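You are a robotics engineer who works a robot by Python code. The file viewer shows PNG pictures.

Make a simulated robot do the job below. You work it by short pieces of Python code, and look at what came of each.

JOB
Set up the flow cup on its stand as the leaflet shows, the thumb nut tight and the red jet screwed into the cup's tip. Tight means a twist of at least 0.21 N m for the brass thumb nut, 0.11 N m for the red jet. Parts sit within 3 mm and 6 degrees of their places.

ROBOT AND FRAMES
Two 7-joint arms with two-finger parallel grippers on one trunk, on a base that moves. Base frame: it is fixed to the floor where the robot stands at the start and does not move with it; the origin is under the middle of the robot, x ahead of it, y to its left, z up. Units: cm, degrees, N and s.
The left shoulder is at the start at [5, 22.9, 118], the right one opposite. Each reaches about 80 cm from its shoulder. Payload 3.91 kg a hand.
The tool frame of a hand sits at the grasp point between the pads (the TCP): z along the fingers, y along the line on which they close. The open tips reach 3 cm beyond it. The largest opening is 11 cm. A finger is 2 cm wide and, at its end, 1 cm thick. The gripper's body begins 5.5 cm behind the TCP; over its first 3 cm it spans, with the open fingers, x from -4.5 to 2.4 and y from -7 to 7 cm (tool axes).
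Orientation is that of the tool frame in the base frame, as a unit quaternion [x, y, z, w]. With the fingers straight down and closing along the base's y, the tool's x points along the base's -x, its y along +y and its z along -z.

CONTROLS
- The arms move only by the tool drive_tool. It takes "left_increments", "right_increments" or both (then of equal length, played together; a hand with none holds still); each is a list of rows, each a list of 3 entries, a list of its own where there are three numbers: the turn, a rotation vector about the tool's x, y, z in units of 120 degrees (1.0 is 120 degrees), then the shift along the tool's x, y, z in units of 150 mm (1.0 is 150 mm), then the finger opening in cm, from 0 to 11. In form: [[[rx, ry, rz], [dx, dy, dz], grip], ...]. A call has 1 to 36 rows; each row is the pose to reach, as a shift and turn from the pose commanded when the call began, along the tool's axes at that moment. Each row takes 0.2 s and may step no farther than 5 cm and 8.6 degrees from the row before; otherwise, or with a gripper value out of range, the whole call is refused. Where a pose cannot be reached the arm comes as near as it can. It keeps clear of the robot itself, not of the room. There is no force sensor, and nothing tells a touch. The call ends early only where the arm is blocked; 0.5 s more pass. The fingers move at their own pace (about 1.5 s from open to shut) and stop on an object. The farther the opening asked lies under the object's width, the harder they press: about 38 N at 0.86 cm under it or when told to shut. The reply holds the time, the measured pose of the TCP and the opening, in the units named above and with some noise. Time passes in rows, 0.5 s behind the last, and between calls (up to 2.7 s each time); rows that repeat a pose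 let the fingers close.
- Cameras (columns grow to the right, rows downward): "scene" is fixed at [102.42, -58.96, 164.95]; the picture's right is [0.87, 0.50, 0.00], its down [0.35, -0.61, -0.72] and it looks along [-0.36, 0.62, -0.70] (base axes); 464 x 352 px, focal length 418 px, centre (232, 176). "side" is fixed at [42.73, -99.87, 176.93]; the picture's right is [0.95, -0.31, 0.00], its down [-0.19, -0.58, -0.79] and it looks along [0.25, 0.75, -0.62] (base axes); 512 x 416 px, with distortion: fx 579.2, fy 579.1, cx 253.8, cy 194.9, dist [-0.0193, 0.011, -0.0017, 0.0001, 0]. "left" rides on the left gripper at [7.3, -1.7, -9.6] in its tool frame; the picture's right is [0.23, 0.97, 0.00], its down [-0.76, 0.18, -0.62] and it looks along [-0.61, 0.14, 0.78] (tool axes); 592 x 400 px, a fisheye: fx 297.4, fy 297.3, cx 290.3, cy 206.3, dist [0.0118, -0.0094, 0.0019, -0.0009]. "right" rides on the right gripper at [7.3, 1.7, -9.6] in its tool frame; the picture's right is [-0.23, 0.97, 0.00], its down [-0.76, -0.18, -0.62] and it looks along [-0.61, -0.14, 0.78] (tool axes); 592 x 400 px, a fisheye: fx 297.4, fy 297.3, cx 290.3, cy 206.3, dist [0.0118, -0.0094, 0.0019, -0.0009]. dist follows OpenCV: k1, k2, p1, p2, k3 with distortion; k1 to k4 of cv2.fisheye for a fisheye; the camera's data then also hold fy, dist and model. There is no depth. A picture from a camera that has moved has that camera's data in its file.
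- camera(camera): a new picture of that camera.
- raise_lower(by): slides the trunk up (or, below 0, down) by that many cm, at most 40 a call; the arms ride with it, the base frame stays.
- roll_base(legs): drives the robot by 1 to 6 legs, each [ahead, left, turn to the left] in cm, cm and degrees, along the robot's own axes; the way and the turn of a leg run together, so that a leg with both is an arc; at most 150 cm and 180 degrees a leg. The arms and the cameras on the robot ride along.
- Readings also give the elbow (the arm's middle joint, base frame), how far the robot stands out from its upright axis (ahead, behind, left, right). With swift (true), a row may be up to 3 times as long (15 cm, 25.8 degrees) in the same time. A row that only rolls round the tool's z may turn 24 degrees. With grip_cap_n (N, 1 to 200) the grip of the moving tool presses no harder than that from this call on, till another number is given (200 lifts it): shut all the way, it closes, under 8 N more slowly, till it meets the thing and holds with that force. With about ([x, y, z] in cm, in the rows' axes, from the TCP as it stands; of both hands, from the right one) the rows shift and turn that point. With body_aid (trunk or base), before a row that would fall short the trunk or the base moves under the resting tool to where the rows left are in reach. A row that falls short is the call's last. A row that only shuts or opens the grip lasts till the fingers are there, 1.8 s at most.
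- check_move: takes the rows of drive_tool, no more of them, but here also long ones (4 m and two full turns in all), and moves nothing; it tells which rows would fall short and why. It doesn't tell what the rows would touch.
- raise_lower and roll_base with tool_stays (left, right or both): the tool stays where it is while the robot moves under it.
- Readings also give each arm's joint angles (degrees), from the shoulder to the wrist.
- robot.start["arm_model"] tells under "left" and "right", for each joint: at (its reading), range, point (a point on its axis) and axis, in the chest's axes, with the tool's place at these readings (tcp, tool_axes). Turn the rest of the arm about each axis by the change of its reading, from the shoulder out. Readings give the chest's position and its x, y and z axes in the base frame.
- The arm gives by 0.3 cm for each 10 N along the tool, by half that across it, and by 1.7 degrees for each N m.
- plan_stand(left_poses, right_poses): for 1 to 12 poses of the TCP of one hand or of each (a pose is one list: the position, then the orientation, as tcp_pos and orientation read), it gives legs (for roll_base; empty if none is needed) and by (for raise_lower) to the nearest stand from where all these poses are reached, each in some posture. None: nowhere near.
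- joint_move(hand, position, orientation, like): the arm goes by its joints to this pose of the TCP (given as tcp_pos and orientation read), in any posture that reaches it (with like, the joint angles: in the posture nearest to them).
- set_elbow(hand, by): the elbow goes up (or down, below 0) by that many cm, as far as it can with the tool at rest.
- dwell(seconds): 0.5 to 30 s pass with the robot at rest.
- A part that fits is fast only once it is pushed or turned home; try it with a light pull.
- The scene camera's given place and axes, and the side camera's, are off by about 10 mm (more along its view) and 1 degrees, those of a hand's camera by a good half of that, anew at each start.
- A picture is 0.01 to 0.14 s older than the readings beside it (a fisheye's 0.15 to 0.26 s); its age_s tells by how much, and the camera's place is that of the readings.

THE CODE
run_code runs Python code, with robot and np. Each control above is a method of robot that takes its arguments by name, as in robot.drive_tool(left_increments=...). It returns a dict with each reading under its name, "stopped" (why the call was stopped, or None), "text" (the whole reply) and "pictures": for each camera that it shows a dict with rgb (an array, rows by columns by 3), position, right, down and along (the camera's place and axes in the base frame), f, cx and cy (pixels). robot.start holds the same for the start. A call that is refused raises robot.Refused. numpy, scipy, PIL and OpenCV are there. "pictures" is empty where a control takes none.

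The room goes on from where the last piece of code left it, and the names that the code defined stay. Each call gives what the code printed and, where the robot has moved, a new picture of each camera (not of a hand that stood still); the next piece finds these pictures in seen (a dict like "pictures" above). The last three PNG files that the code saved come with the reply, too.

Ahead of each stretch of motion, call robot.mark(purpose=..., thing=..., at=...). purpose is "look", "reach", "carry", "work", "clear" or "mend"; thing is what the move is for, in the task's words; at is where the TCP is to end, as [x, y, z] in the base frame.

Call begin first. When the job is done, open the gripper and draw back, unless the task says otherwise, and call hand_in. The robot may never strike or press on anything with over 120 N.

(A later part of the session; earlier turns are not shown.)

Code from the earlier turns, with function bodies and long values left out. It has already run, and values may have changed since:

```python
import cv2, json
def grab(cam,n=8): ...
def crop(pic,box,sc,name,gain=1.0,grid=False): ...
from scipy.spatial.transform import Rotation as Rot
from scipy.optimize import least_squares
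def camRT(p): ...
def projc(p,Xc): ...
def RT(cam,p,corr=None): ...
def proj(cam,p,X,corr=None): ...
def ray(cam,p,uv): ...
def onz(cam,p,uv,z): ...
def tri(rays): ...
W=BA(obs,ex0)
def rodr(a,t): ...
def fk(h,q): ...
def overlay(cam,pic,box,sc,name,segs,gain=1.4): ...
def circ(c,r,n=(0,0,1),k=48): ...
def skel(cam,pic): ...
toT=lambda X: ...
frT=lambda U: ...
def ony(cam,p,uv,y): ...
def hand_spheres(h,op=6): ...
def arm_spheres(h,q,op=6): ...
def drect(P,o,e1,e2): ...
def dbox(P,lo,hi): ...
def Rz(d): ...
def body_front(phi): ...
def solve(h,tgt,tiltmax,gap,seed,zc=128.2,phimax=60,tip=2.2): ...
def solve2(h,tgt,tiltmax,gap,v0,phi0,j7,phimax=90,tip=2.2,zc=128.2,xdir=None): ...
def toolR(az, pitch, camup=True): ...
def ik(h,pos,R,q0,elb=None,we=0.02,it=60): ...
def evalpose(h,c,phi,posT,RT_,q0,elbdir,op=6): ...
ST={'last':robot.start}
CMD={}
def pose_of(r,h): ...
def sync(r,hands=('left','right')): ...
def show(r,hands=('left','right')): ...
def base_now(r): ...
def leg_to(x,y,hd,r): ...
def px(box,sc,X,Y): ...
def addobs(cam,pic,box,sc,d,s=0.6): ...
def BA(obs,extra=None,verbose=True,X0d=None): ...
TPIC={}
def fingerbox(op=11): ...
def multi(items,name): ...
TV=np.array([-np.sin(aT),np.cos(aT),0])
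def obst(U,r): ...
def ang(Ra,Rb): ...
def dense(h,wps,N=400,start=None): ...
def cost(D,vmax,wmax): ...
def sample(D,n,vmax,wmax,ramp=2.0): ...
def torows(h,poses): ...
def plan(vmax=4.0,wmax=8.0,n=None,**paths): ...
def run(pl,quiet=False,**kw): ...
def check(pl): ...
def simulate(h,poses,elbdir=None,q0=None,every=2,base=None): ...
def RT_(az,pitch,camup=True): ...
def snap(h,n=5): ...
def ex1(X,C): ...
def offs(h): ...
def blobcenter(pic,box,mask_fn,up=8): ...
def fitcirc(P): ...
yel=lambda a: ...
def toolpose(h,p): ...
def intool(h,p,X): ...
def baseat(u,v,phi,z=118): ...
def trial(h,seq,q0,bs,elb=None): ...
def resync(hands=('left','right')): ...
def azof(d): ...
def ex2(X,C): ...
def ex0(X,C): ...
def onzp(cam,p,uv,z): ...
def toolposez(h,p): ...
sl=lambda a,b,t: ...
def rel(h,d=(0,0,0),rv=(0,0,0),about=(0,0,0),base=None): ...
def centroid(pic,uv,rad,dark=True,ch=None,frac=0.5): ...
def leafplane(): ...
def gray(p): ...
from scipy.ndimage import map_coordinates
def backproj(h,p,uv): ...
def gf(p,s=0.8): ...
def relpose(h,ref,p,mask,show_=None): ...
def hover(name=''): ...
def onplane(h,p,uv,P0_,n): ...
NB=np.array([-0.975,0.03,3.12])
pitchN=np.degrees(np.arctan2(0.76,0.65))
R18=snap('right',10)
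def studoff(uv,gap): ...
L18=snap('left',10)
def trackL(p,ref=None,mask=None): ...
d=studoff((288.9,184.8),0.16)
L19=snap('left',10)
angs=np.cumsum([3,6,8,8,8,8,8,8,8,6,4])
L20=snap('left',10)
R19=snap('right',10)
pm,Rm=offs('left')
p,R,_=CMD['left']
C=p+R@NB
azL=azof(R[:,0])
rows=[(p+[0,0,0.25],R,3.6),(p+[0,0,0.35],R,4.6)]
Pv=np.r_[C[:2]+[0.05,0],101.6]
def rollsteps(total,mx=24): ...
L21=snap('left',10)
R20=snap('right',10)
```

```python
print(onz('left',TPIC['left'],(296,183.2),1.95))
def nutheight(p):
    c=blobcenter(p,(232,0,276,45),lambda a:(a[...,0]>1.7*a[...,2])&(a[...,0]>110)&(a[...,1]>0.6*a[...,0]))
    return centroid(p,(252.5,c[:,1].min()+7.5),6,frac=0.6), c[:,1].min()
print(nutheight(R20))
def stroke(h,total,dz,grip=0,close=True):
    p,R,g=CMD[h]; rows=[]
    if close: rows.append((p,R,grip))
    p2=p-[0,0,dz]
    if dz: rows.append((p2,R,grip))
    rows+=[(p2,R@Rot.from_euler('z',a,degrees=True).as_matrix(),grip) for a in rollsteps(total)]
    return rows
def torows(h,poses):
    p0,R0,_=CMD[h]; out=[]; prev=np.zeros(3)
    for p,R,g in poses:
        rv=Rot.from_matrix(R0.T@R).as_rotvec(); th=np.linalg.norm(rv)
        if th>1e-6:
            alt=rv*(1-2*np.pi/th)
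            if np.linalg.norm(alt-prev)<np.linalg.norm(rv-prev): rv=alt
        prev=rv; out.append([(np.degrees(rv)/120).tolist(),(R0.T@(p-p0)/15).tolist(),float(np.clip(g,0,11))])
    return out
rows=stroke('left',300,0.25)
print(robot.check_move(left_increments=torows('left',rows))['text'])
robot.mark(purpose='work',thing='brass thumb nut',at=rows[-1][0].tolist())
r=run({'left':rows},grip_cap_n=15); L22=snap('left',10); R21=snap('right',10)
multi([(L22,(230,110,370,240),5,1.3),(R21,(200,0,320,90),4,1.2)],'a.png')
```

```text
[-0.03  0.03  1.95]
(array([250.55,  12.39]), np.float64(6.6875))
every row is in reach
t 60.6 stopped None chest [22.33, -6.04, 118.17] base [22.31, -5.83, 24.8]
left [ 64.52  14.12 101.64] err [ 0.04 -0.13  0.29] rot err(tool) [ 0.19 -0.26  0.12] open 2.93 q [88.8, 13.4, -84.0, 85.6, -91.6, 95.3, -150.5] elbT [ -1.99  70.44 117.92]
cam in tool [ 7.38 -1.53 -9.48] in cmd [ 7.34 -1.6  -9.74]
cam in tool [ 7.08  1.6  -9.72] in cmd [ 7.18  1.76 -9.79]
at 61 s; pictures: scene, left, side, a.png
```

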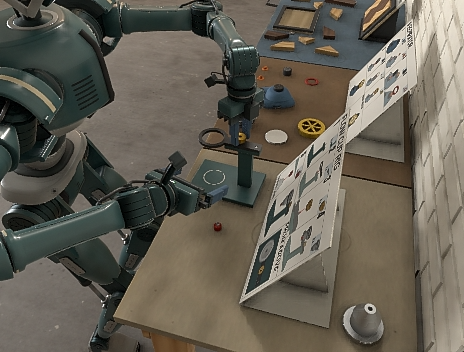

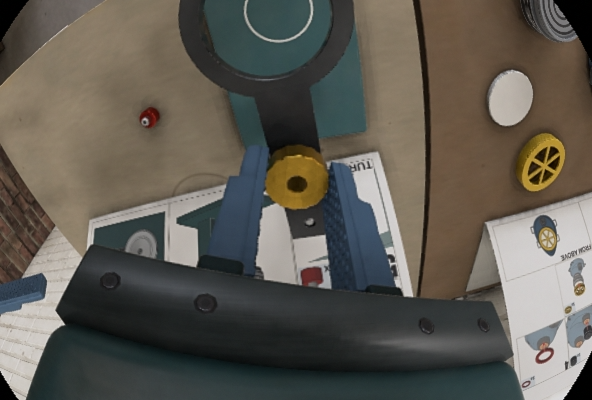

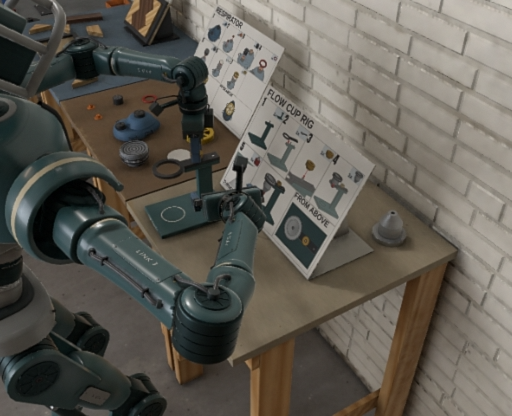

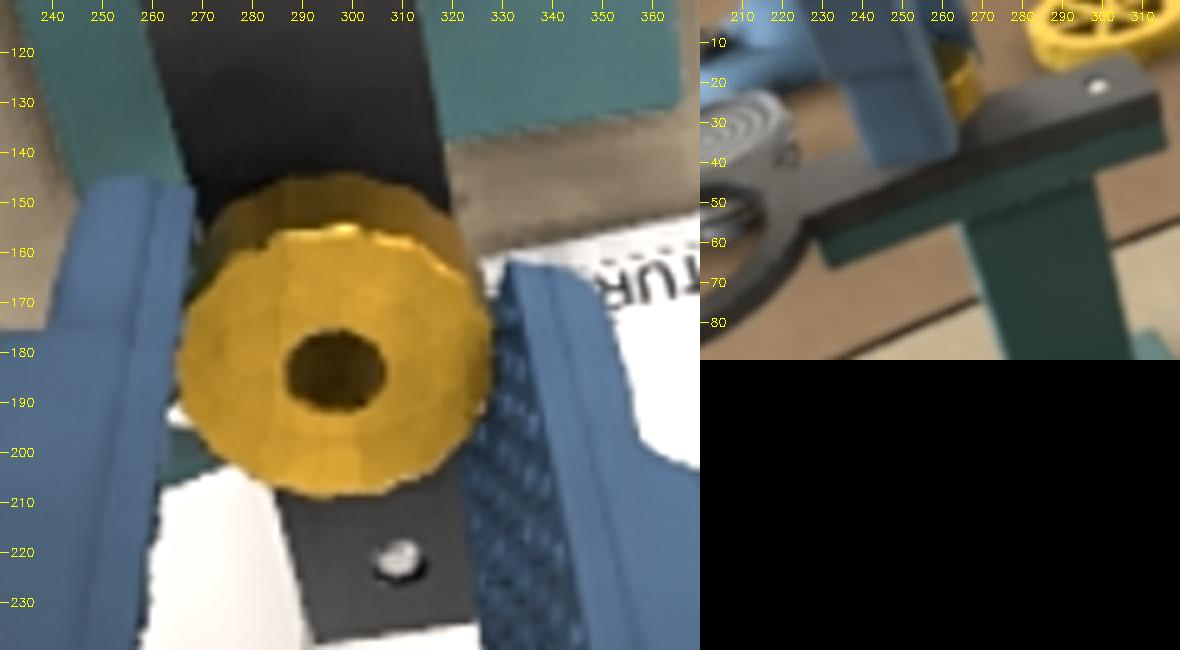

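```python
def windback(h,total,dz,op):
    p,R,g=CMD[h]; p2=p+[0,0,dz]; rows=[(p2,R,op-0.4),(p2,R,op)]
    rows+=[(p2,R@Rot.from_euler('z',-a,degrees=True).as_matrix(),op) for a in rollsteps(total)]
    return rows
r=run({'left':windback('left',310,0.12,4.4)}); L23=snap('left',10); R22=snap('right',10)
multi([(R20,(230,0,280,50),12,1.1),(R22,(230,0,280,50),12,1.1)],'a.png')
multi([(L21,(250,130,345,220),6,1.3),(L23,(250,130,345,220),6,1.3)],'b.png')
def shift(a,b,box):
    x0,y0,x1,y1=box; f=lambda p:(p['rgb'][...,0]-p['rgb'][...,2]).astype(np.float32)
    A,B=f(a),f(b); yy,xx=np.mgrid[y0:y1,x0:x1]
    so=least_squares(lambda v:(map_coordinates(B,[yy+v[1],xx+v[0]],order=3)*v[2]-A[y0:y1,x0:x1]).ravel(),[0,0.5,1],loss='soft_l1',f_scale=5,diff_step=None,x_scale=1); return so.x[:2]
dpx=np.diff(proj('right',R20,[W['stud']+[0,0,1],W['stud']]),axis=0)[0]; s_=shift(R20,R22,(237,6,271,34)); print(s_,dpx,'sank',s_@dpx/(dpx@dpx))
```

```text
t 64.5 stopped None chest [22.33, -6.03, 118.17] base [22.31, -5.83, 24.8]
left [ 64.51  13.86 101.69] err [ 0.03 -0.39  0.22] rot err(tool) [-0.19 -0.29 -0.05] open 4.35 q [85.7, 13.0, -79.9, 85.9, -95.0, 98.4, 159.8] elbT [ -2.18  70.21 116.21]
cam in tool [ 7.49 -1.69 -9.65] in cmd [ 7.16 -1.85 -9.83]
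cam in tool [ 7.08  1.6  -9.72] in cmd [ 7.18  1.75 -9.78]
[0.03 0.6 ] [2.77 8.13] sank 0.06678515212400811
at 65 s; pictures: scene, left, side, a.png, b.png
```

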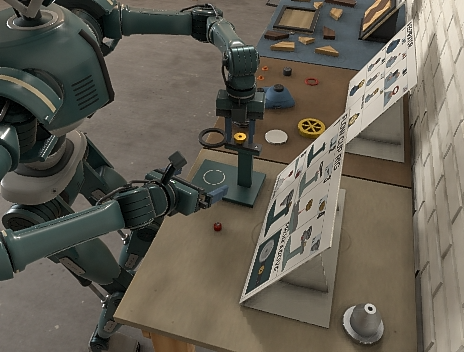

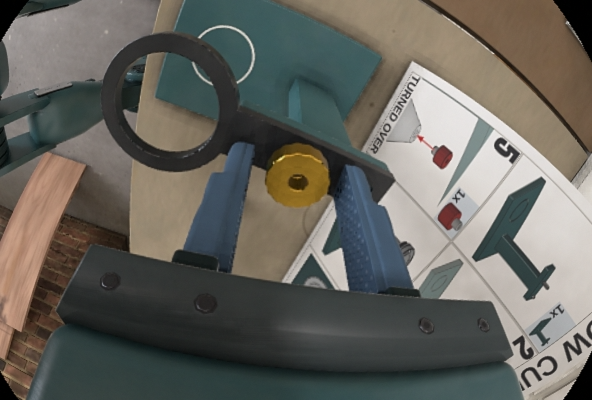

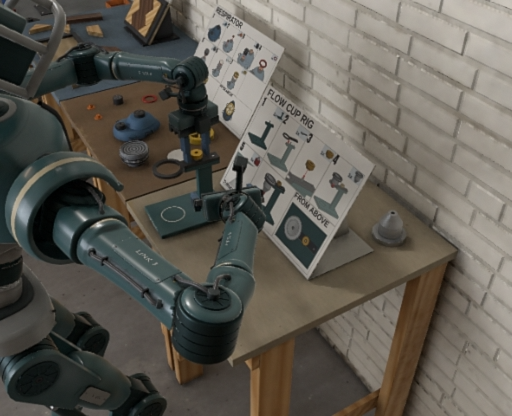

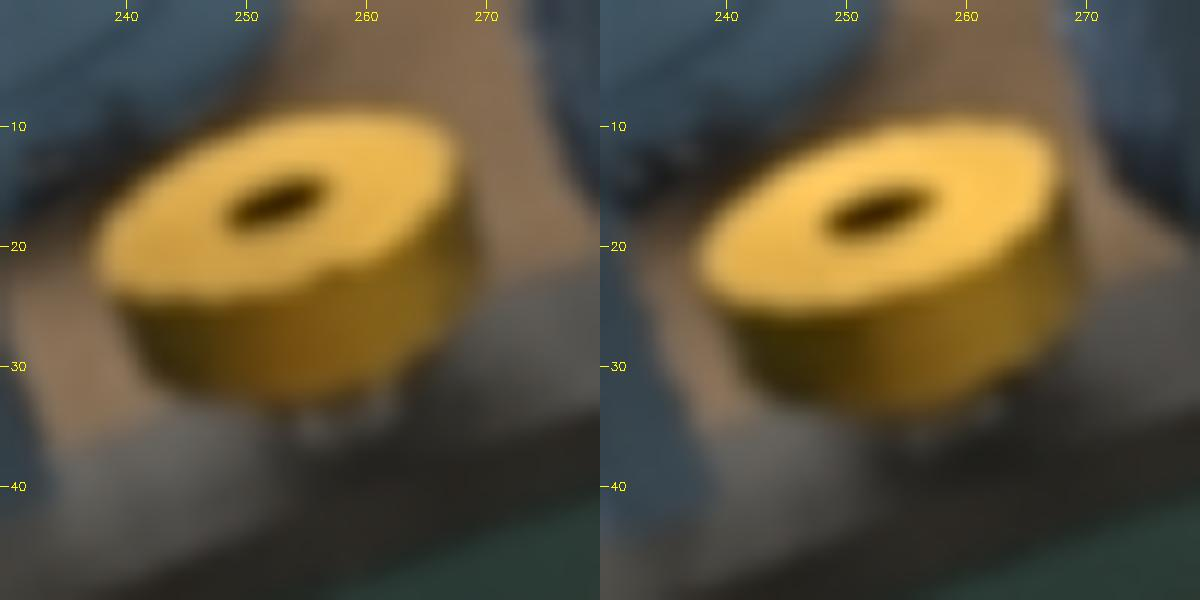

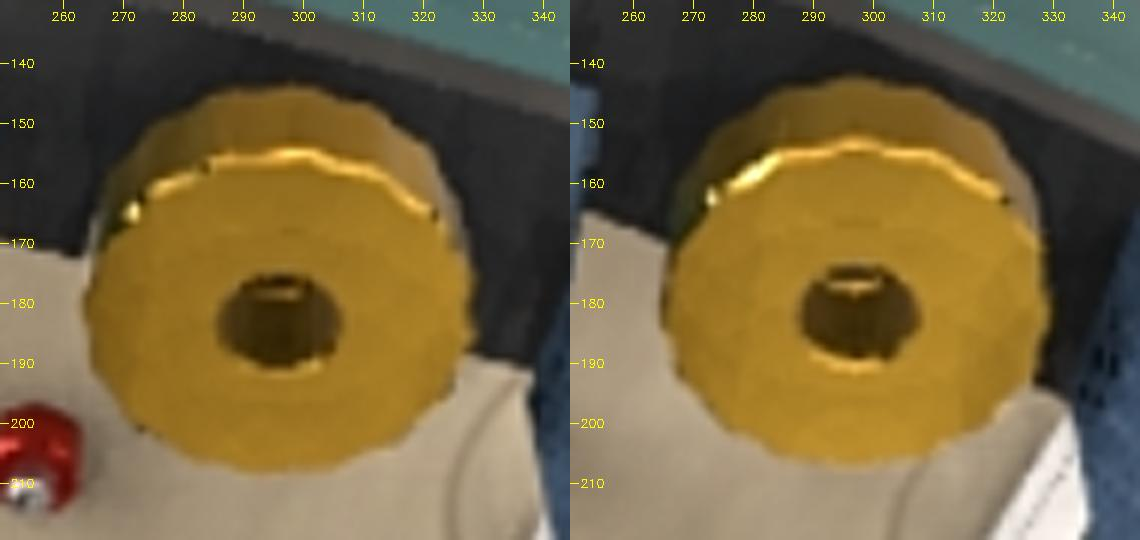

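```python
def onaxis(cam,p,uv,xy):
    t,d=ray(cam,p,uv); d=d[0]; s=((np.array(xy)-t[:2])@d[:2])/(d[:2]@d[:2]); return t+d*s
def nuttop(p):
    h_=centroid(p,NH[-1],5,frac=0.8); pn=centroid(p,(299,21),4,dark=False); NH.append(h_)
    return h_,pn
NH=[(252.6,16.3)]
for p in (R20,R22):
    h_,pn=nuttop(p); print(h_,pn,onaxis('right',p,h_,W['stud'][:2]),onaxis('right',p,pn,W['pin'][:2]))
def nutcycle(total=318,cap=10):
    r=run({'left':stroke('left',total,0.22)},grip_cap_n=cap,quiet=True); p,R=pose_of(r,'left'); pm,Rm=offs('left')
    e1_=np.degrees(Rot.from_matrix(CMD['left'][1].T@R).as_rotvec()); e2_=np.degrees(Rot.from_matrix(CMD['left'][1].T@Rm).as_rotvec())
    print('after stroke: z',round(p[2],2),round(pm[2],2),'cmd',round(CMD['left'][0][2],2),'roll lag',e1_[2].round(2),e2_[2].round(2),'open',r['left_opening'],'j7',r['left_joint angles'][6],r['stopped'])
    r=run({'left':windback('left',total,0.11,4.3)},quiet=True); p=grab('right',8); h_,pn=nuttop(p)
    print('   nut top',h_.round(2),pn.round(2),'above pin',(onaxis('right',p,h_,W['stud'][:2])[2]-onaxis('right',p,pn,W['pin'][:2])[2]).round(3)); return p
R23=nutcycle(); R24=nutcycle()
multi([(R20,(230,0,280,50),8,1.1),(R23,(230,0,280,50),8,1.1),(R24,(230,0,280,50),8,1.1)],'a.png')
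```

```text
[252.52  16.61] [299.15  21.41] [64.47 14.19 99.77] [68.76 14.97 97.46]
[252.49  17.38] [299.24  21.31] [64.43 14.18 99.68] [68.76 14.97 97.46]
after stroke: z 101.48 101.57 cmd 101.25 roll lag 0.4 0.28 open 2.94 j7 -158.7 None
   nut top [252.44  17.59] [299.33  21.25] above pin 2.196
after stroke: z 101.41 101.39 cmd 101.14 roll lag 0.28 0.23 open 2.91 j7 -158.5 None
   nut top [252.77  18.63] [299.28  21.21] above pin 2.067
at 82 s; pictures: scene, side, a.png
```

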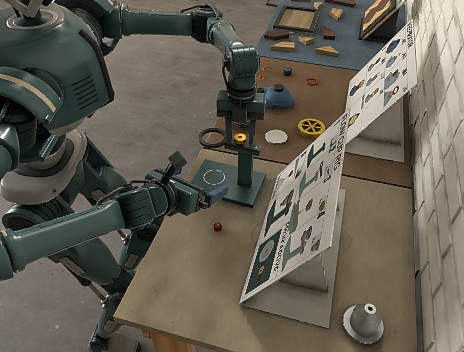

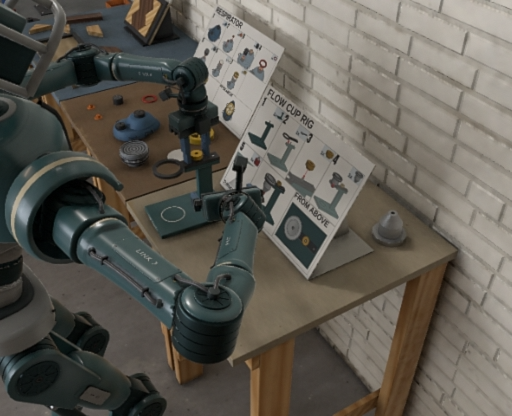

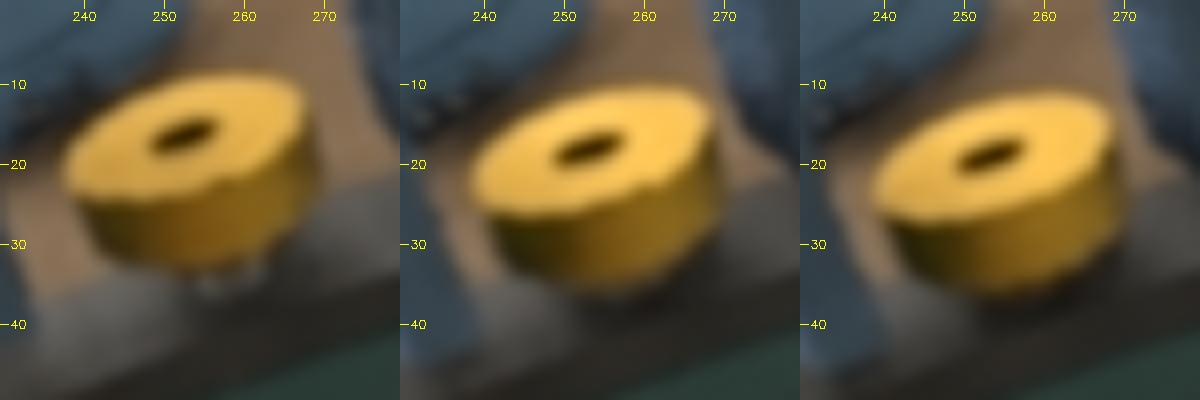

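```python
def tshift(a,b,box,v0):
    x0,y0,x1,y1=box; f=lambda p:cv2.GaussianBlur(p['rgb'][...,0].astype(np.float32),(0,0),0.6).astype(float)
    A,B=f(a),f(b); yy,xx=np.mgrid[y0:y1,x0:x1]; A=A[y0:y1,x0:x1]; A=(A-A.mean())/A.std()
    def res(v):
        b_=map_coordinates(B,[yy+v[1],xx+v[0]],order=3); return ((b_-b_.mean())/b_.std()-A).ravel()
    return least_squares(res,v0,jac=lambda v:np.array([(res(v+e*.05)-res(v-e*.05))/.1 for e in np.eye(2)]).T).x
V0=[np.zeros(2)]
def sank(p):
    s_=tshift(R20,p,(246,13,260,21),V0[-1]+[0.2,0.5]); V0.append(s_); b=tshift(R20,p,(290,14,312,30),np.zeros(2)); d=s_-b
    return round(float(d@dpx/(dpx@dpx)),3),b.round(2)
for p in (R22,R23,R24): print(sank(p))
def nutcycle(total=318,cap=10):
    r=run({'left':stroke('left',total,0.22)},grip_cap_n=cap,quiet=True); p,R=pose_of(r,'left'); pm,Rm=offs('left')
    e1_=np.degrees(Rot.from_matrix(CMD['left'][1].T@R).as_rotvec()); e2_=np.degrees(Rot.from_matrix(CMD['left'][1].T@Rm).as_rotvec())
    print('after stroke: z',round(p[2],2),round(pm[2],2),'cmd',round(CMD['left'][0][2],2),'roll lag',e1_[2].round(2),e2_[2].round(2),'open',r['left_opening'],'j7',r['left_joint angles'][6],r['stopped'])
    r=run({'left':windback('left',total,0.12,4.3)},quiet=True); p=grab('right',8); s_=sank(p); print('   sank',s_); return p,s_[0]
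R25,s25=nutcycle()
if s25>0.36: R26,s26=nutcycle()
else: R26=R25
multi([(R24,(230,0,280,50),8,1.1),(R25,(230,0,280,50),8,1.1),(R26,(230,0,280,50),8,1.1)],'a.png')
```

```text
(0.098, array([-1.75,  0.44]))
(0.217, array([-1.7 ,  0.43]))
(0.316, array([-1.75,  0.46]))
after stroke: z 101.24 101.25 cmd 101.03 roll lag 0.06 0.07 open 2.92 j7 -158.4 None
   sank (0.416, array([-1.51,  0.5 ]))
after stroke: z 101.13 101.14 cmd 100.93 roll lag 0.17 0.15 open 2.93 j7 -158.4 None
   sank (0.525, array([-1.39,  0.34]))
at 100 s; pictures: scene, side, a.png
```

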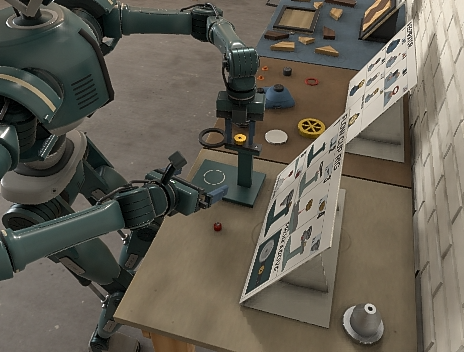

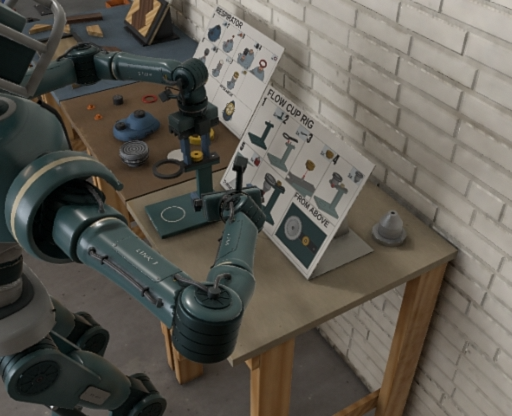

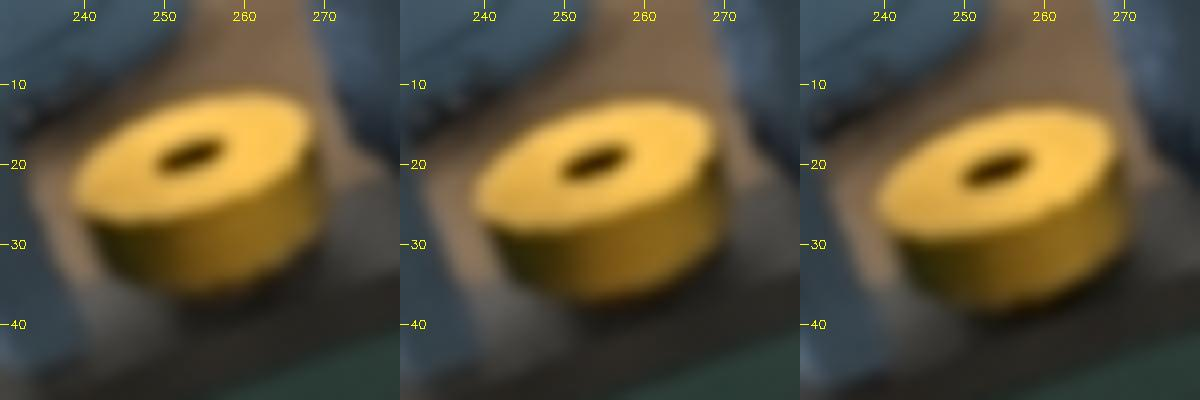

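```python
def lag(h):
    r=ST['last']; p,R=pose_of(r,h); pm,Rm=offs(h)
    return 'z',round(p[2],2),round(pm[2],2),'cmd',round(CMD[h][0][2],2),'roll lag',np.degrees(Rot.from_matrix(CMD[h][1].T@R).as_rotvec())[2].round(2),np.degrees(Rot.from_matrix(CMD[h][1].T@Rm).as_rotvec())[2].round(2),'open',r[h+'_opening'],'q',r[h+'_joint angles']
r=run({'left':stroke('left',318,0.22)},grip_cap_n=10,quiet=True); print(lag('left'))
R27=grab('right',8); L24=snap('left',8); print(tshift(R26,R27,(225,50,315,70),np.zeros(2)))
multi([(L24,(230,110,370,240),5,1.3),(R27,(200,0,320,90),4,1.2)],'a.png')
```

```text
('z', np.float64(100.97), np.float64(100.96), 'cmd', np.float64(100.83), 'roll lag', np.float64(0.17), np.float64(0.19), 'open', 2.95, 'q', [88.8, 13.4, -85.6, 85.6, -91.4, 94.0, -158.5])
cam in tool [ 7.39 -1.58 -9.51] in cmd [ 7.29 -1.68 -9.65]
[0.16 0.15]
at 105 s; pictures: scene, left, side, a.png
```

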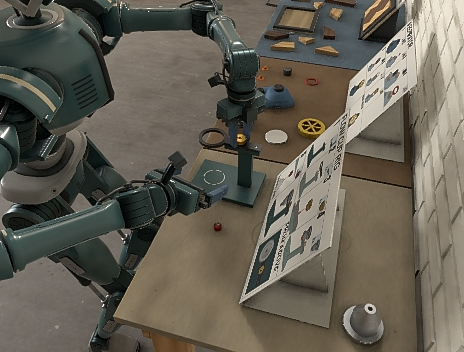

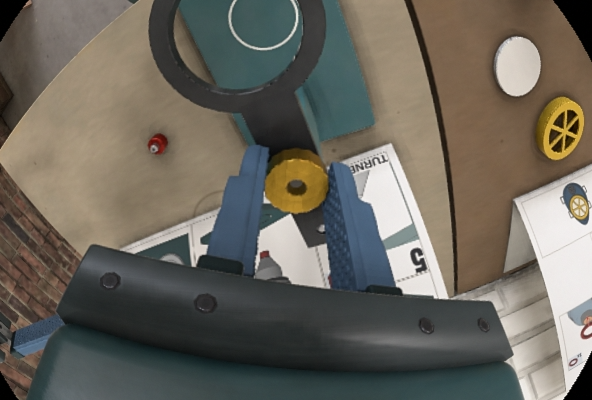

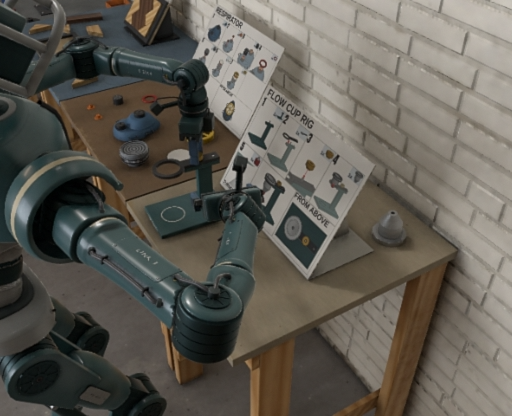

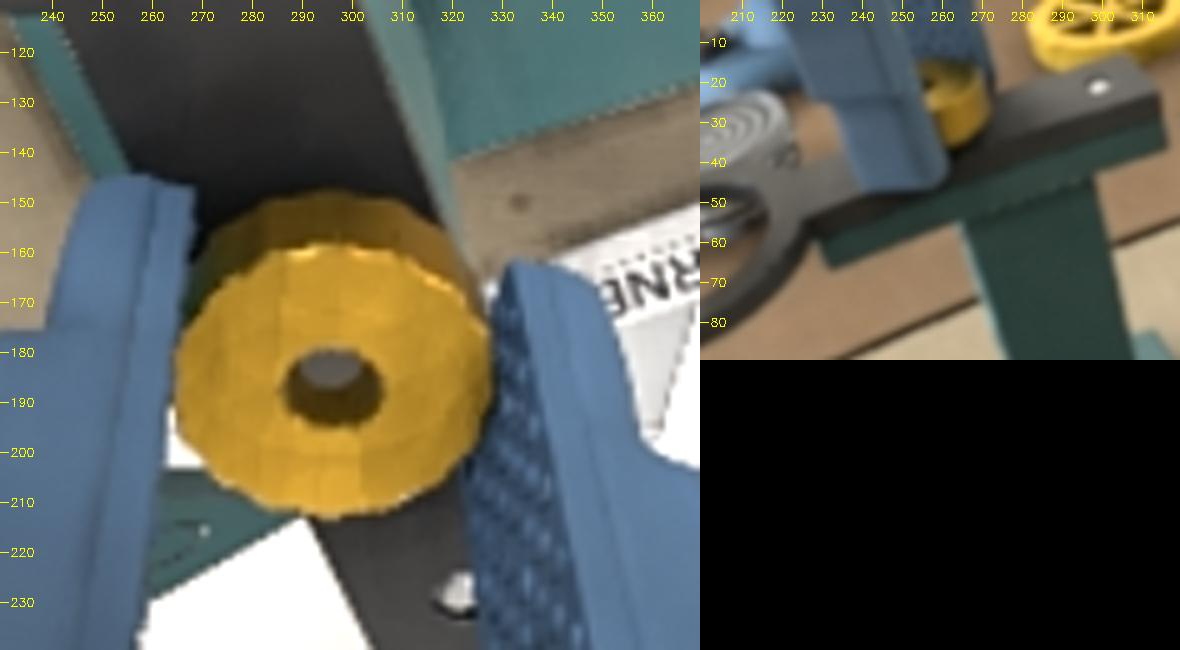

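```python
r=run({'left':windback('left',318,0.2,4.3)},quiet=True); print(lag('left')); R28=grab('right',10); L25=snap('left',8)
def sank2(a,b):
    s_=tshift(a,b,(247,17,261,25),np.array([0.2,0.6])); bb=tshift(a,b,(262,45,315,75),np.zeros(2)); d=s_-bb; return round(float(d@dpx/(dpx@dpx)),3),bb.round(2)
print(sank2(R24,R25),sank2(R25,R26),sank2(R26,R28))
multi([(L25,(250,130,345,220),6,1.3),(R28,(230,0,280,50),11,1.3)],'a.png')
```

```text
('z', np.float64(101.09), np.float64(101.13), 'cmd', np.float64(101.03), 'roll lag', np.float64(-0.21), np.float64(-0.12), 'open', 4.35, 'q', [86.2, 13.2, -81.8, 85.5, -94.1, 96.9, 159.5])
cam in tool [ 7.27 -1.76 -9.56] in cmd [ 7.28 -1.69 -9.61]
(0.115, array([0.03, 0.01])) (0.098, array([-0.07, -0.  ])) (0.059, array([ 0.05, -0.  ]))
at 109 s; pictures: scene, left, side, a.png
```

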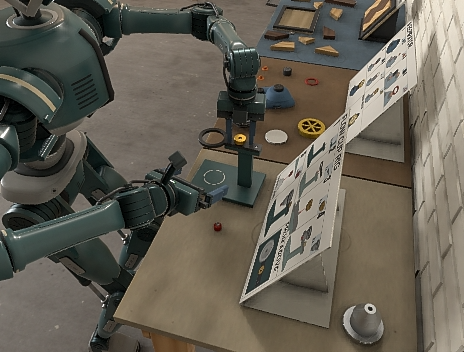

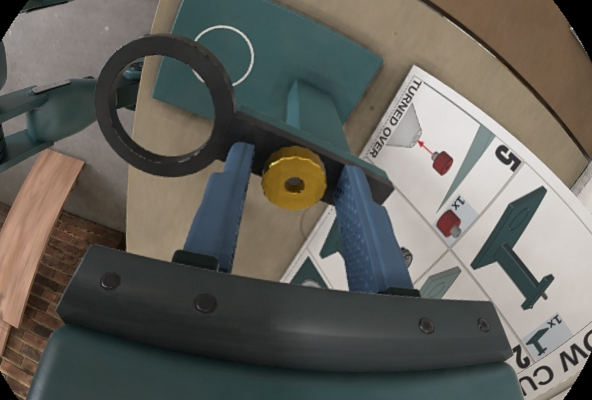

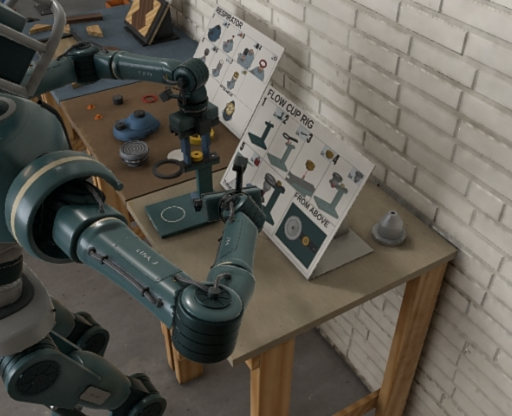

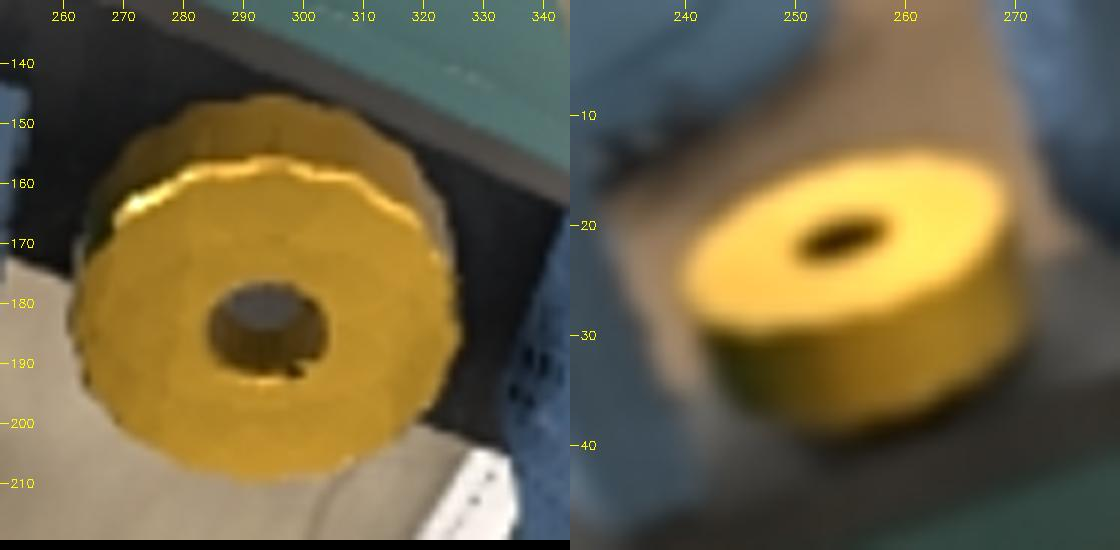

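```python
p,R,_=CMD['left']; off=onz('left',TPIC['left'],(294,184.5),1.85); print(off)
p1=p+R@np.array([0,off[1],0])
r=run({'left':[(p1,R,4.3),(p1,R,0),(p1-[0,0,0.28],R,0)]},grip_cap_n=26,quiet=True); print(lag('left')); L26=snap('left',10); R29=grab('right',8)
p,R,_=CMD['left']
r=run({'left':[(p,R@Rz(a),0) for a in (2,5,8,10)]},quiet=True); print(lag('left')); L27=snap('left',10); R30=grab('right',8)
print('stand shift px',tshift(R29,R30,(195,110,350,200),np.zeros(2)),tshift(R29,R30,(160,50,215,95),np.zeros(2)),tshift(R29,R30,(330,40,400,100),np.zeros(2)))
multi([(L26,(250,130,345,220),6,1.3),(L27,(250,130,345,220),6,1.3)],'a.png')
```

```text
[-0.05 -0.06  1.85]
('z', np.float64(101.04), np.float64(101.17), 'cmd', np.float64(100.75), 'roll lag', np.float64(-0.05), np.float64(-0.05), 'open', 2.9, 'q', [86.2, 13.1, -81.9, 85.6, -94.1, 96.8, 159.7])
cam in tool [ 7.43 -1.65 -9.64] in cmd [ 7.19 -1.66 -9.93]
('z', np.float64(101.11), np.float64(101.13), 'cmd', np.float64(100.75), 'roll lag', np.float64(-0.61), np.float64(-0.54), 'open', 2.93, 'q', [86.3, 13.3, -82.1, 85.9, -94.2, 96.5, 150.3])
cam in tool [ 7.36 -1.65 -9.54] in cmd [ 7.17 -1.81 -9.86]
stand shift px [ 0.05 -0.04] [ 0.08 -0.07] [ 0.08 -0.03]
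at 111 s; pictures: scene, left, side, a.png
```

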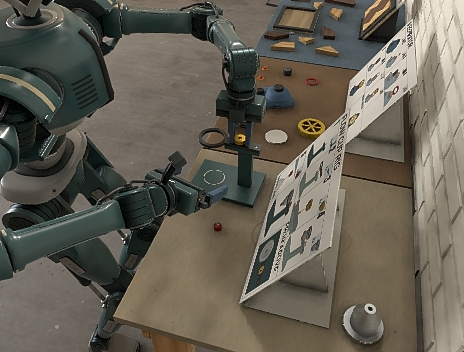

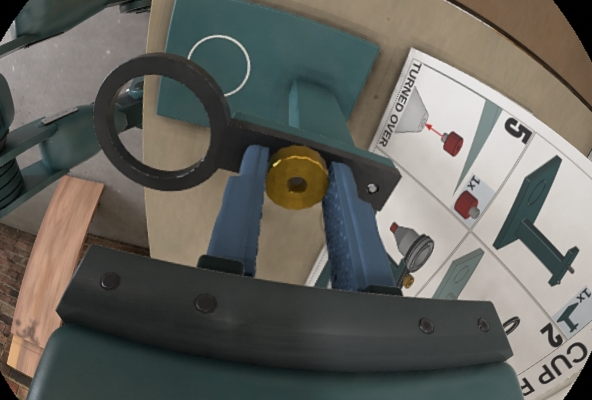

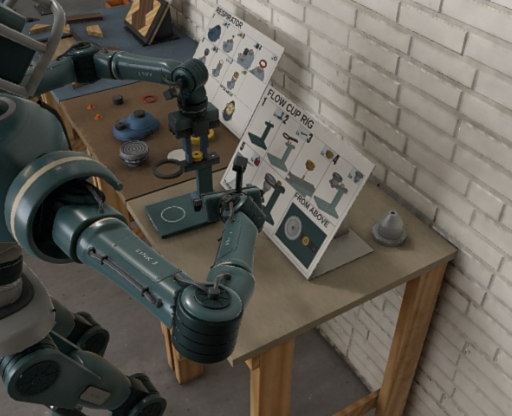

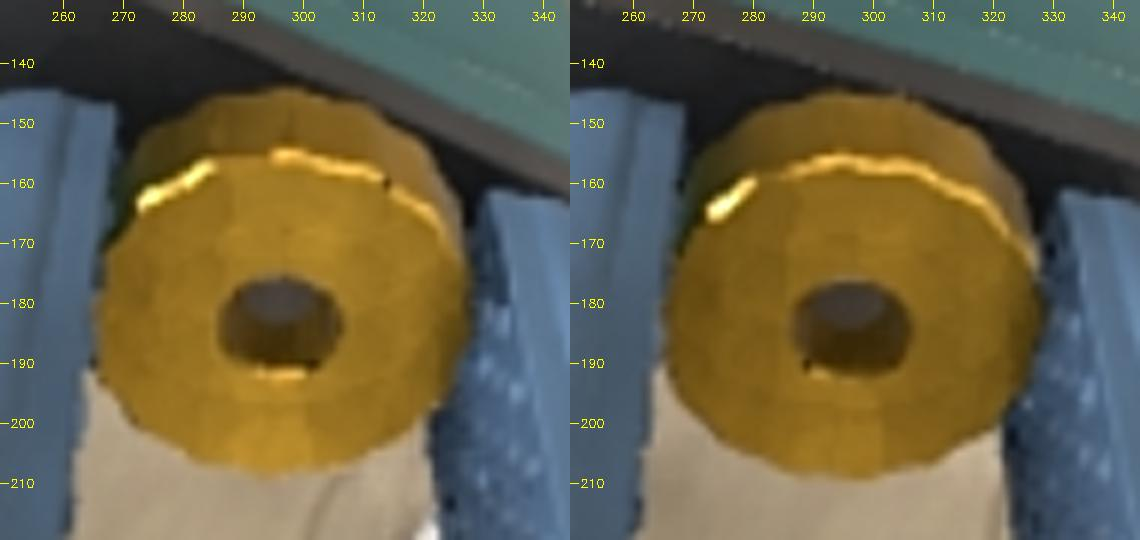

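```python
p,R,_=CMD['left']
r=run({'left':[(p,R@Rz(a),0) for a in (0,3,7,11,14)]},grip_cap_n=38,quiet=True); print(lag('left')); L28=snap('left',10); R31=grab('right',8)
print('stand shift px',tshift(R29,R31,(195,110,350,200),np.zeros(2)),tshift(R29,R31,(160,50,215,95),np.zeros(2)),tshift(R29,R31,(330,40,400,100),np.zeros(2)))
def knurl(p):
    th=np.radians(np.arange(0,360,1.0)); X=onz('left',TPIC['left'],centroid(p,(296,185),13,frac=0.7),1.9)
    out=[]
    for t in th:
        rr=np.linspace(1.3,1.7,41); uv=proj('left',TPIC['left'],np.c_[X[0]+rr*np.cos(t),X[1]+rr*np.sin(t),np.full(41,1.9)])
        v=map_coordinates(p['rgb'][...,0]-1.6*p['rgb'][...,2],[uv[:,1],uv[:,0]],order=1); out.append(rr[0]+0.01*np.clip((v-v[-1])/(v[0]-v[-1]+1e-6),0,1).sum())
    out=np.array(out); k=(th>np.radians(125))&(th<np.radians(235)); o=out[k]-np.polyval(np.polyfit(th[k],out[k],3),th[k])
    z={n:(o*np.exp(-1j*n*th[k])).mean() for n in (14,15,16,18,20)}; return {n:(round(abs(v)*100,2),round(float(np.degrees(-np.angle(v))/n),1)) for n,v in z.items()}
for p in (L26,L27,L28): print(knurl(p))
multi([(L27,(250,130,345,220),6,1.3),(L28,(250,130,345,220),6,1.3)],'a.png')
```

```text
('z', np.float64(101.07), np.float64(101.14), 'cmd', np.float64(100.75), 'roll lag', np.float64(-0.72), np.float64(-0.63), 'open', 2.84, 'q', [86.5, 13.2, -82.4, 85.9, -93.9, 96.3, 136.4])
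cam in tool [ 7.39 -1.6  -9.59] in cmd [ 7.1  -1.7  -9.87]
stand shift px [0.1  0.01] [ 0.18 -0.07] [ 0.08 -0.  ]
{14: (np.float64(0.58), -11.4), 15: (np.float64(0.71), 1.0), 16: (np.float64(0.69), -10.4), 18: (np.float64(0.28), -8.4), 20: (np.float64(0.17), -1.8)}
{14: (np.float64(0.69), 7.1), 15: (np.float64(0.9), -5.5), 16: (np.float64(0.88), 6.2), 18: (np.float64(0.25), 6.3), 20: (np.float64(0.2), -4.2)}
{14: (np.float64(1.95), -0.7), 15: (np.float64(1.83), -11.6), 16: (np.float64(1.66), 1.5), 18: (np.float64(1.28), 2.7), 20: (np.float64(0.77), 2.8)}
at 112 s; pictures: scene, left, side, a.png
```

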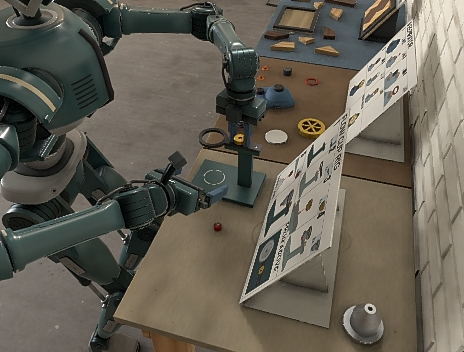

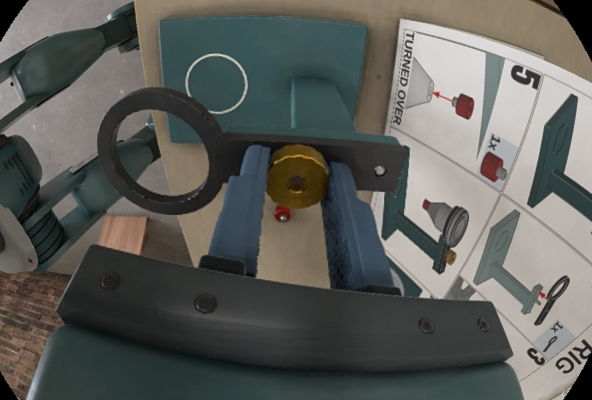

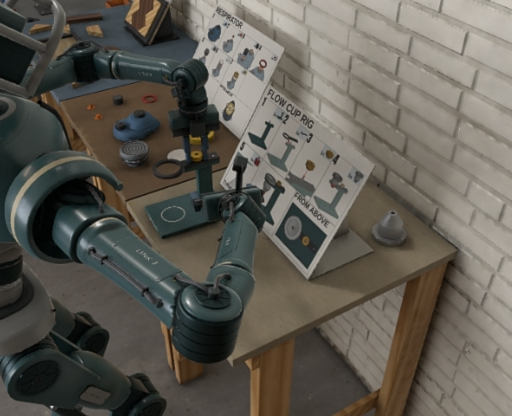

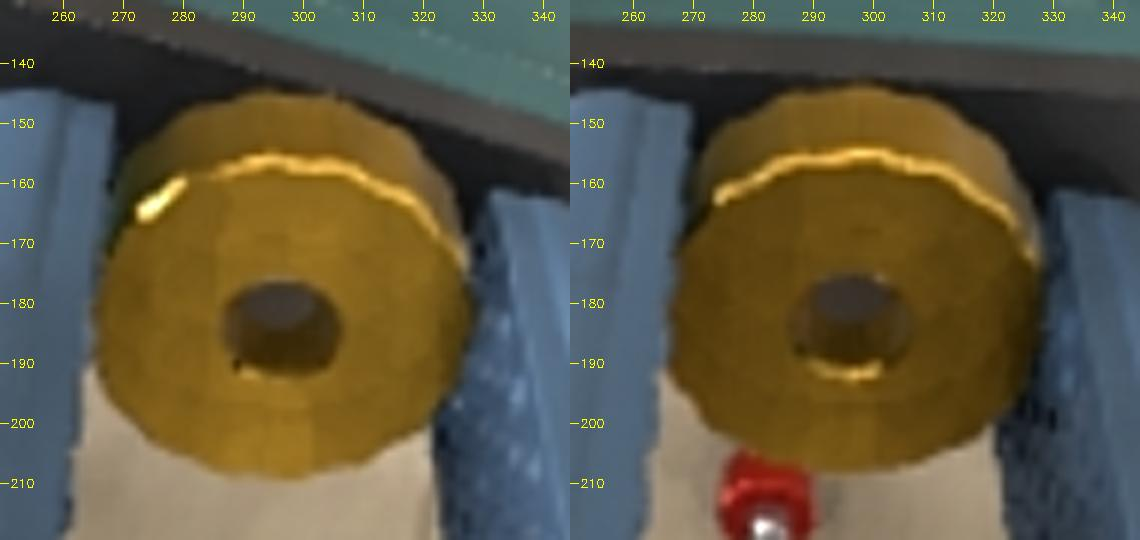

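```python
def minrot(a,b):
    a=a/np.linalg.norm(a); b=b/np.linalg.norm(b); v=np.cross(a,b); return Rot.from_rotvec(v/np.linalg.norm(v)*np.arctan2(np.linalg.norm(v),a@b)).as_matrix()
bsC=baseat(-24,25,22,118.3)
TH=50; cupax=np.array([np.cos(np.radians(TH)),0,-np.sin(np.radians(TH))])   # cup axis (rim to tip) in the right tool
RIM_R=np.array([-0.95,0,3.0])-1.35*cupax+0.25*np.array([np.sin(np.radians(TH)),0,np.cos(np.radians(TH))])
aH=RT_(-60,35)[:,2]; HO=frT([8,38,110])
zR=RT_(100,0)[:,2]; 
from scipy.optimize import brentq
pR=brentq(lambda p:RT_(100,p)[:,2]@aH+np.sin(np.radians(TH)),-30,30); zR=RT_(100,pR)[:,2]
xR=(aH-zR*(aH@zR)); xR/=np.linalg.norm(xR); RHo=np.array([xR,np.cross(zR,xR),zR]).T; pHo=HO-RHo@RIM_R
RLplace=toolR(10,90); LHo=minrot(np.array([0,0,-1.]),aH)@RLplace
Lwait=HO-aH*9
cupT=toT(W['cup']); print(cupT,pR)
Rc_=RT_(50,TH); pc=np.r_[W['cup'][:2],81.7]-Rc_@RIM_R
# right arm from where it will be after the base move
r=ST['last']; c0=np.array(r['chest position']); Rc0=np.array(r['chest axes']).T
ride=lambda p,R,frm,to:(to[0]+to[1]@frm[1].T@(p-frm[0]),to[1]@frm[1].T@R)
pr,Rr=ride(CMD['right'][0],CMD['right'][1],(c0,Rc0),bsC); print(toT(pr))
sv=dict(CMD); CMD['right']=[pr,Rr,11]
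wpR=[(frT([26,5,101]),RT_(70,35),9.5),(frT([40,0,96]),RT_(55,47),9),(pc-Rc_[:,2]*7+[0,0,1],Rc_,9)]
p1=plan(right=wpR)['right']; q=simulate('right',p1+[(pc,Rc_,8)],base=bsC,every=2)
CMD['right']=[pc,Rc_,5.6]
wpR2=[(pc+[0,0,3.5]-1.0*TV,None),(frT([44,-2,93]),None),(frT([30,-3,100]),Rc_@Rz(20)),(frT([17,15,107]),RHo@Rz(-60)),(pHo,RHo)]
p2=plan(right=wpR2)['right']; print(); q=simulate('right',p2,q0=q,base=bsC,every=3)
CMD.update(sv)
pl_,Rl_=ride(Lwait,LHo,bsC,(c0,Rc0)); print(); print(toT(pl_))
p3=plan(left=[(CMD['left'][0]+[0,0,4],None,6),(pl_,Rl_,11)])['left']; q=simulate('left',p3,every=4)
q=simulate('left',[(HO-aH*1.7,LHo,11)],q0=q,base=bsC); 
CMD['left']=[HO-aH*1.7,LHo,8.4]; p4=plan(left=[(frT([8,45.7,110]),RLplace),(frT([8,45.7,100]),RLplace)])['left']; q=simulate('left',p4,q0=q,base=bsC,every=4); CMD.update(sv)
```

```text
[51.1  13.78 88.81] 0.36867971813737865
[ 18.95  20.88 102.84]
0 [ 19.  20. 103.] [ 68.  90. -85. 131. -48.  23. -59.] 0.0 {'leaf': 9.0} [  3. -22. 118.]
2 [ 21.  13. 102.] [ 69. 100. -85. 128. -39.  29. -69.] 0.0 {'leaf': 7.6} [ -2. -24. 120.]
4 [ 24.   6. 101.] [ 69. 105. -86. 120. -38.  35. -71.] 0.0 {'leaf': 5.3} [ -5. -25. 121.]
6 [ 31.   3. 100.] [ 65.  98. -81. 107. -47.  38. -60.] 0.0 {'leaf': 6.8} [ -1. -24. 120.]
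8 [38.  1. 97.] [ 65.  88. -78.  92. -56.  42. -51.] 0.0 {'leaf': 4.3} [  3. -22. 117.]
10 [44.  3. 94.] [ 67.  75. -78.  79. -67.  43. -41.] 0.0 {'leaf': 5.7} [  9. -18. 115.]
12 [47.  8. 93.] [ 70.  64. -81.  72. -76.  42. -31.] 0.0 {'leaf': 1.7, 'strut': 5.4, 'table': 8.9} [ 13. -14. 113.]
14 [50. 13. 86.] [ 65.  50. -80.  55. -73.  38. -38.] 0.0 {'leaf': 3.7, 'strut': 3.9, 'wall': 6.3, 'table': 2.3} [ 16.  -8. 110.]

0 [50. 13. 87.] [ 66.  51. -81.  56. -74.  39. -37.] 0.0 {'leaf': 3.6, 'strut': 4.7, 'wall': 7.2, 'table': 3.2} [ 16.  -8. 110.]
3 [48.  4. 92.] [ 67.  65. -79.  67. -70.  43. -40.] 0.0 {'leaf': 5.6, 'table': 7.8} [ 12. -15. 113.]
6 [41. -3. 95.] [ 64.  85. -77.  84. -64.  43. -37.] 0.0 {} [  5. -21. 117.]
9 [ 30.  -3. 100.] [ 64. 105. -77. 111. -67.  41. -13.] 0.0 {} [ -4. -25. 121.]
12 [ 25.   0. 103.] [ 69. 108. -79. 112. -43.  52. -18.] 0.0 {} [ -6. -25. 121.]
15 [ 21.   6. 105.] [ 71. 105. -83. 114. -24.  57. -15.] 0.0 {} [ -5. -25. 121.]
18 [ 18.  12. 107.] [ 71.  98. -90. 117.  -5.  55. -18.] 0.0 {} [ -1. -24. 119.]
21 [ 15.  19. 108.] [ 70.  92. -93. 125.   6.  46.  -9.] 0.0 {} [  2. -23. 118.]
24 [ 12.  26. 108.] [ 70.  82. -92. 133.   9.  28.  11.] 0.0 {} [  6. -20. 116.]
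27 [ 10.  33. 109.] [ 69.  67. -90. 135.  21.  11.  22.] 0.0 {} [ 12. -15. 113.]
28 [  9.  34. 109.] [ 69.  65. -89. 135.  22.  10.  22.] 0.0 {} [ 12. -14. 113.]

[  0.46  49.61 115.33]
0 [ 15.  46. 102.] [ 87.  14. -82.  86. -93.  97. 135.] 0.0 {'stand': -0.5} [ -2.  70. 117.]
4 [ 14.  46. 109.] [ 91.  21. -75.  97. -94.  93. 121.] 0.0 {'stand': 6.1} [ -4.  74. 120.]
8 [ 11.  47. 113.] [ 88.  34. -67. 114. -93.  81.  99.] 0.0 {} [ -8.  80. 118.]
12 [  4.  49. 115.] [ 78.  49. -55. 128. -84.  67.  70.] 0.0 {} [-15.  85. 115.]
15 [  0.  50. 115.] [ 69.  58. -48. 134. -74.  60.  49.] 0.0 {} [-20.  87. 113.]
0 [  7.  39. 111.] [ 69.  47. -59. 133. -90.  56.  57.] 0.0 {'stand': 5.8} [-16.  76. 111.]
0 [  7.  40. 111.] [ 70.  47. -59. 132. -89.  58.  57.] 0.0 {'stand': 6.8} [-16.  76. 112.]
4 [  8.  44. 111.] [ 86.  40. -65. 121. -81.  85.  58.] 0.0 {'stand': 7.4} [-12.  75. 117.]
8 [  8.  46. 107.] [ 92.  29. -77. 113. -83. 102.  61.] 0.0 {'stand': 6.3} [ -7.  71. 120.]
11 [  8.  46. 100.] [ 85.  30. -83. 115. -92.  96.  60.] 0.0 {'stand': -0.4} [ -7.  71. 116.]
at 112 s; pictures: none, as the robot has not moved
```

```python
p,R,_=CMD['left']; rows=[(p+[0,0,0.3],R,3.8),(p+[0,0,0.35],R,4.6)]
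sv=list(CMD['left']); CMD['left']=list(rows[-1]); rows+=plan(left=[(p+[0,0,4.5],None,6),(pl_,Rl_,11)])['left']; CMD['left']=sv
robot.mark(purpose='clear',thing='brass thumb nut',at=pl_.tolist())
r=run({'left':rows},grip_cap_n=200); R32=grab('right',8); L29=snap('left',6)
print(sank2(R28,R32))
Cb=frT([-23.5,24,0]); leg=leg_to(Cb[0],Cb[1],12.63+22,r); print(leg)
robot.mark(purpose='reach',thing='flow cup',at=pc.tolist())
r=robot.roll_base(legs=[leg]); ST['last']=r; resync(); show(r); print(toT(r['chest position']),r['stopped'])
R33=snap('right',6); L30=snap('left',6)
crop(R32,(150,0,350,120),5,'a.png',1.2,10)
```

```text
t 116.4 stopped None chest [22.33, -6.06, 118.46] base [22.31, -5.83, 24.8]
left [ 49.54  14.62 115.53] err [-0.01 -0.18  0.2 ] rot err(tool) [-0.13  0.07  0.3 ] open 10.95 q [68.9, 56.9, -47.1, 134.3, -74.3, 60.9, 50.2] elbT [-18.99  87.   112.97]
cam in tool [ 7.3  -1.79 -9.7 ] in cmd [ 7.35 -1.5  -9.7 ]
(0.006, array([0.21, 0.07]))
[3.5510037689599656, -12.827607196561862, 9.830000000000002]
t 118.2 stopped None chest [31.91, -15.22, 118.29] base [31.95, -15.14, 34.6]
left [ 55.21   9.72 115.47] err [ 0.12 -0.1   0.08] rot err(tool) [ 0.05  0.03 -0.04] open 10.95 q [68.9, 56.9, -47.2, 134.2, -74.4, 60.9, 50.3] elbT [-20.78  77.03 112.94]
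right [ 74.6  -10.01 103.  ] err [-0.04 -0.01 -0.11] rot err(tool) [ 0.06 -0.07 -0.02] open 10.97 q [68.7, 88.9, -84.4, 130.6, -49.4, 23.0, -57.7] elbT [  3.89 -23.03 117.71]
[-23.31  24.17 118.29] None
cam in tool [ 7.24  1.69 -9.69] in cmd [ 7.15  1.65 -9.64]
cam in tool [ 7.24 -1.68 -9.63] in cmd [ 7.33 -1.56 -9.56]
at 118 s; pictures: scene, right, left, side, a.png
```

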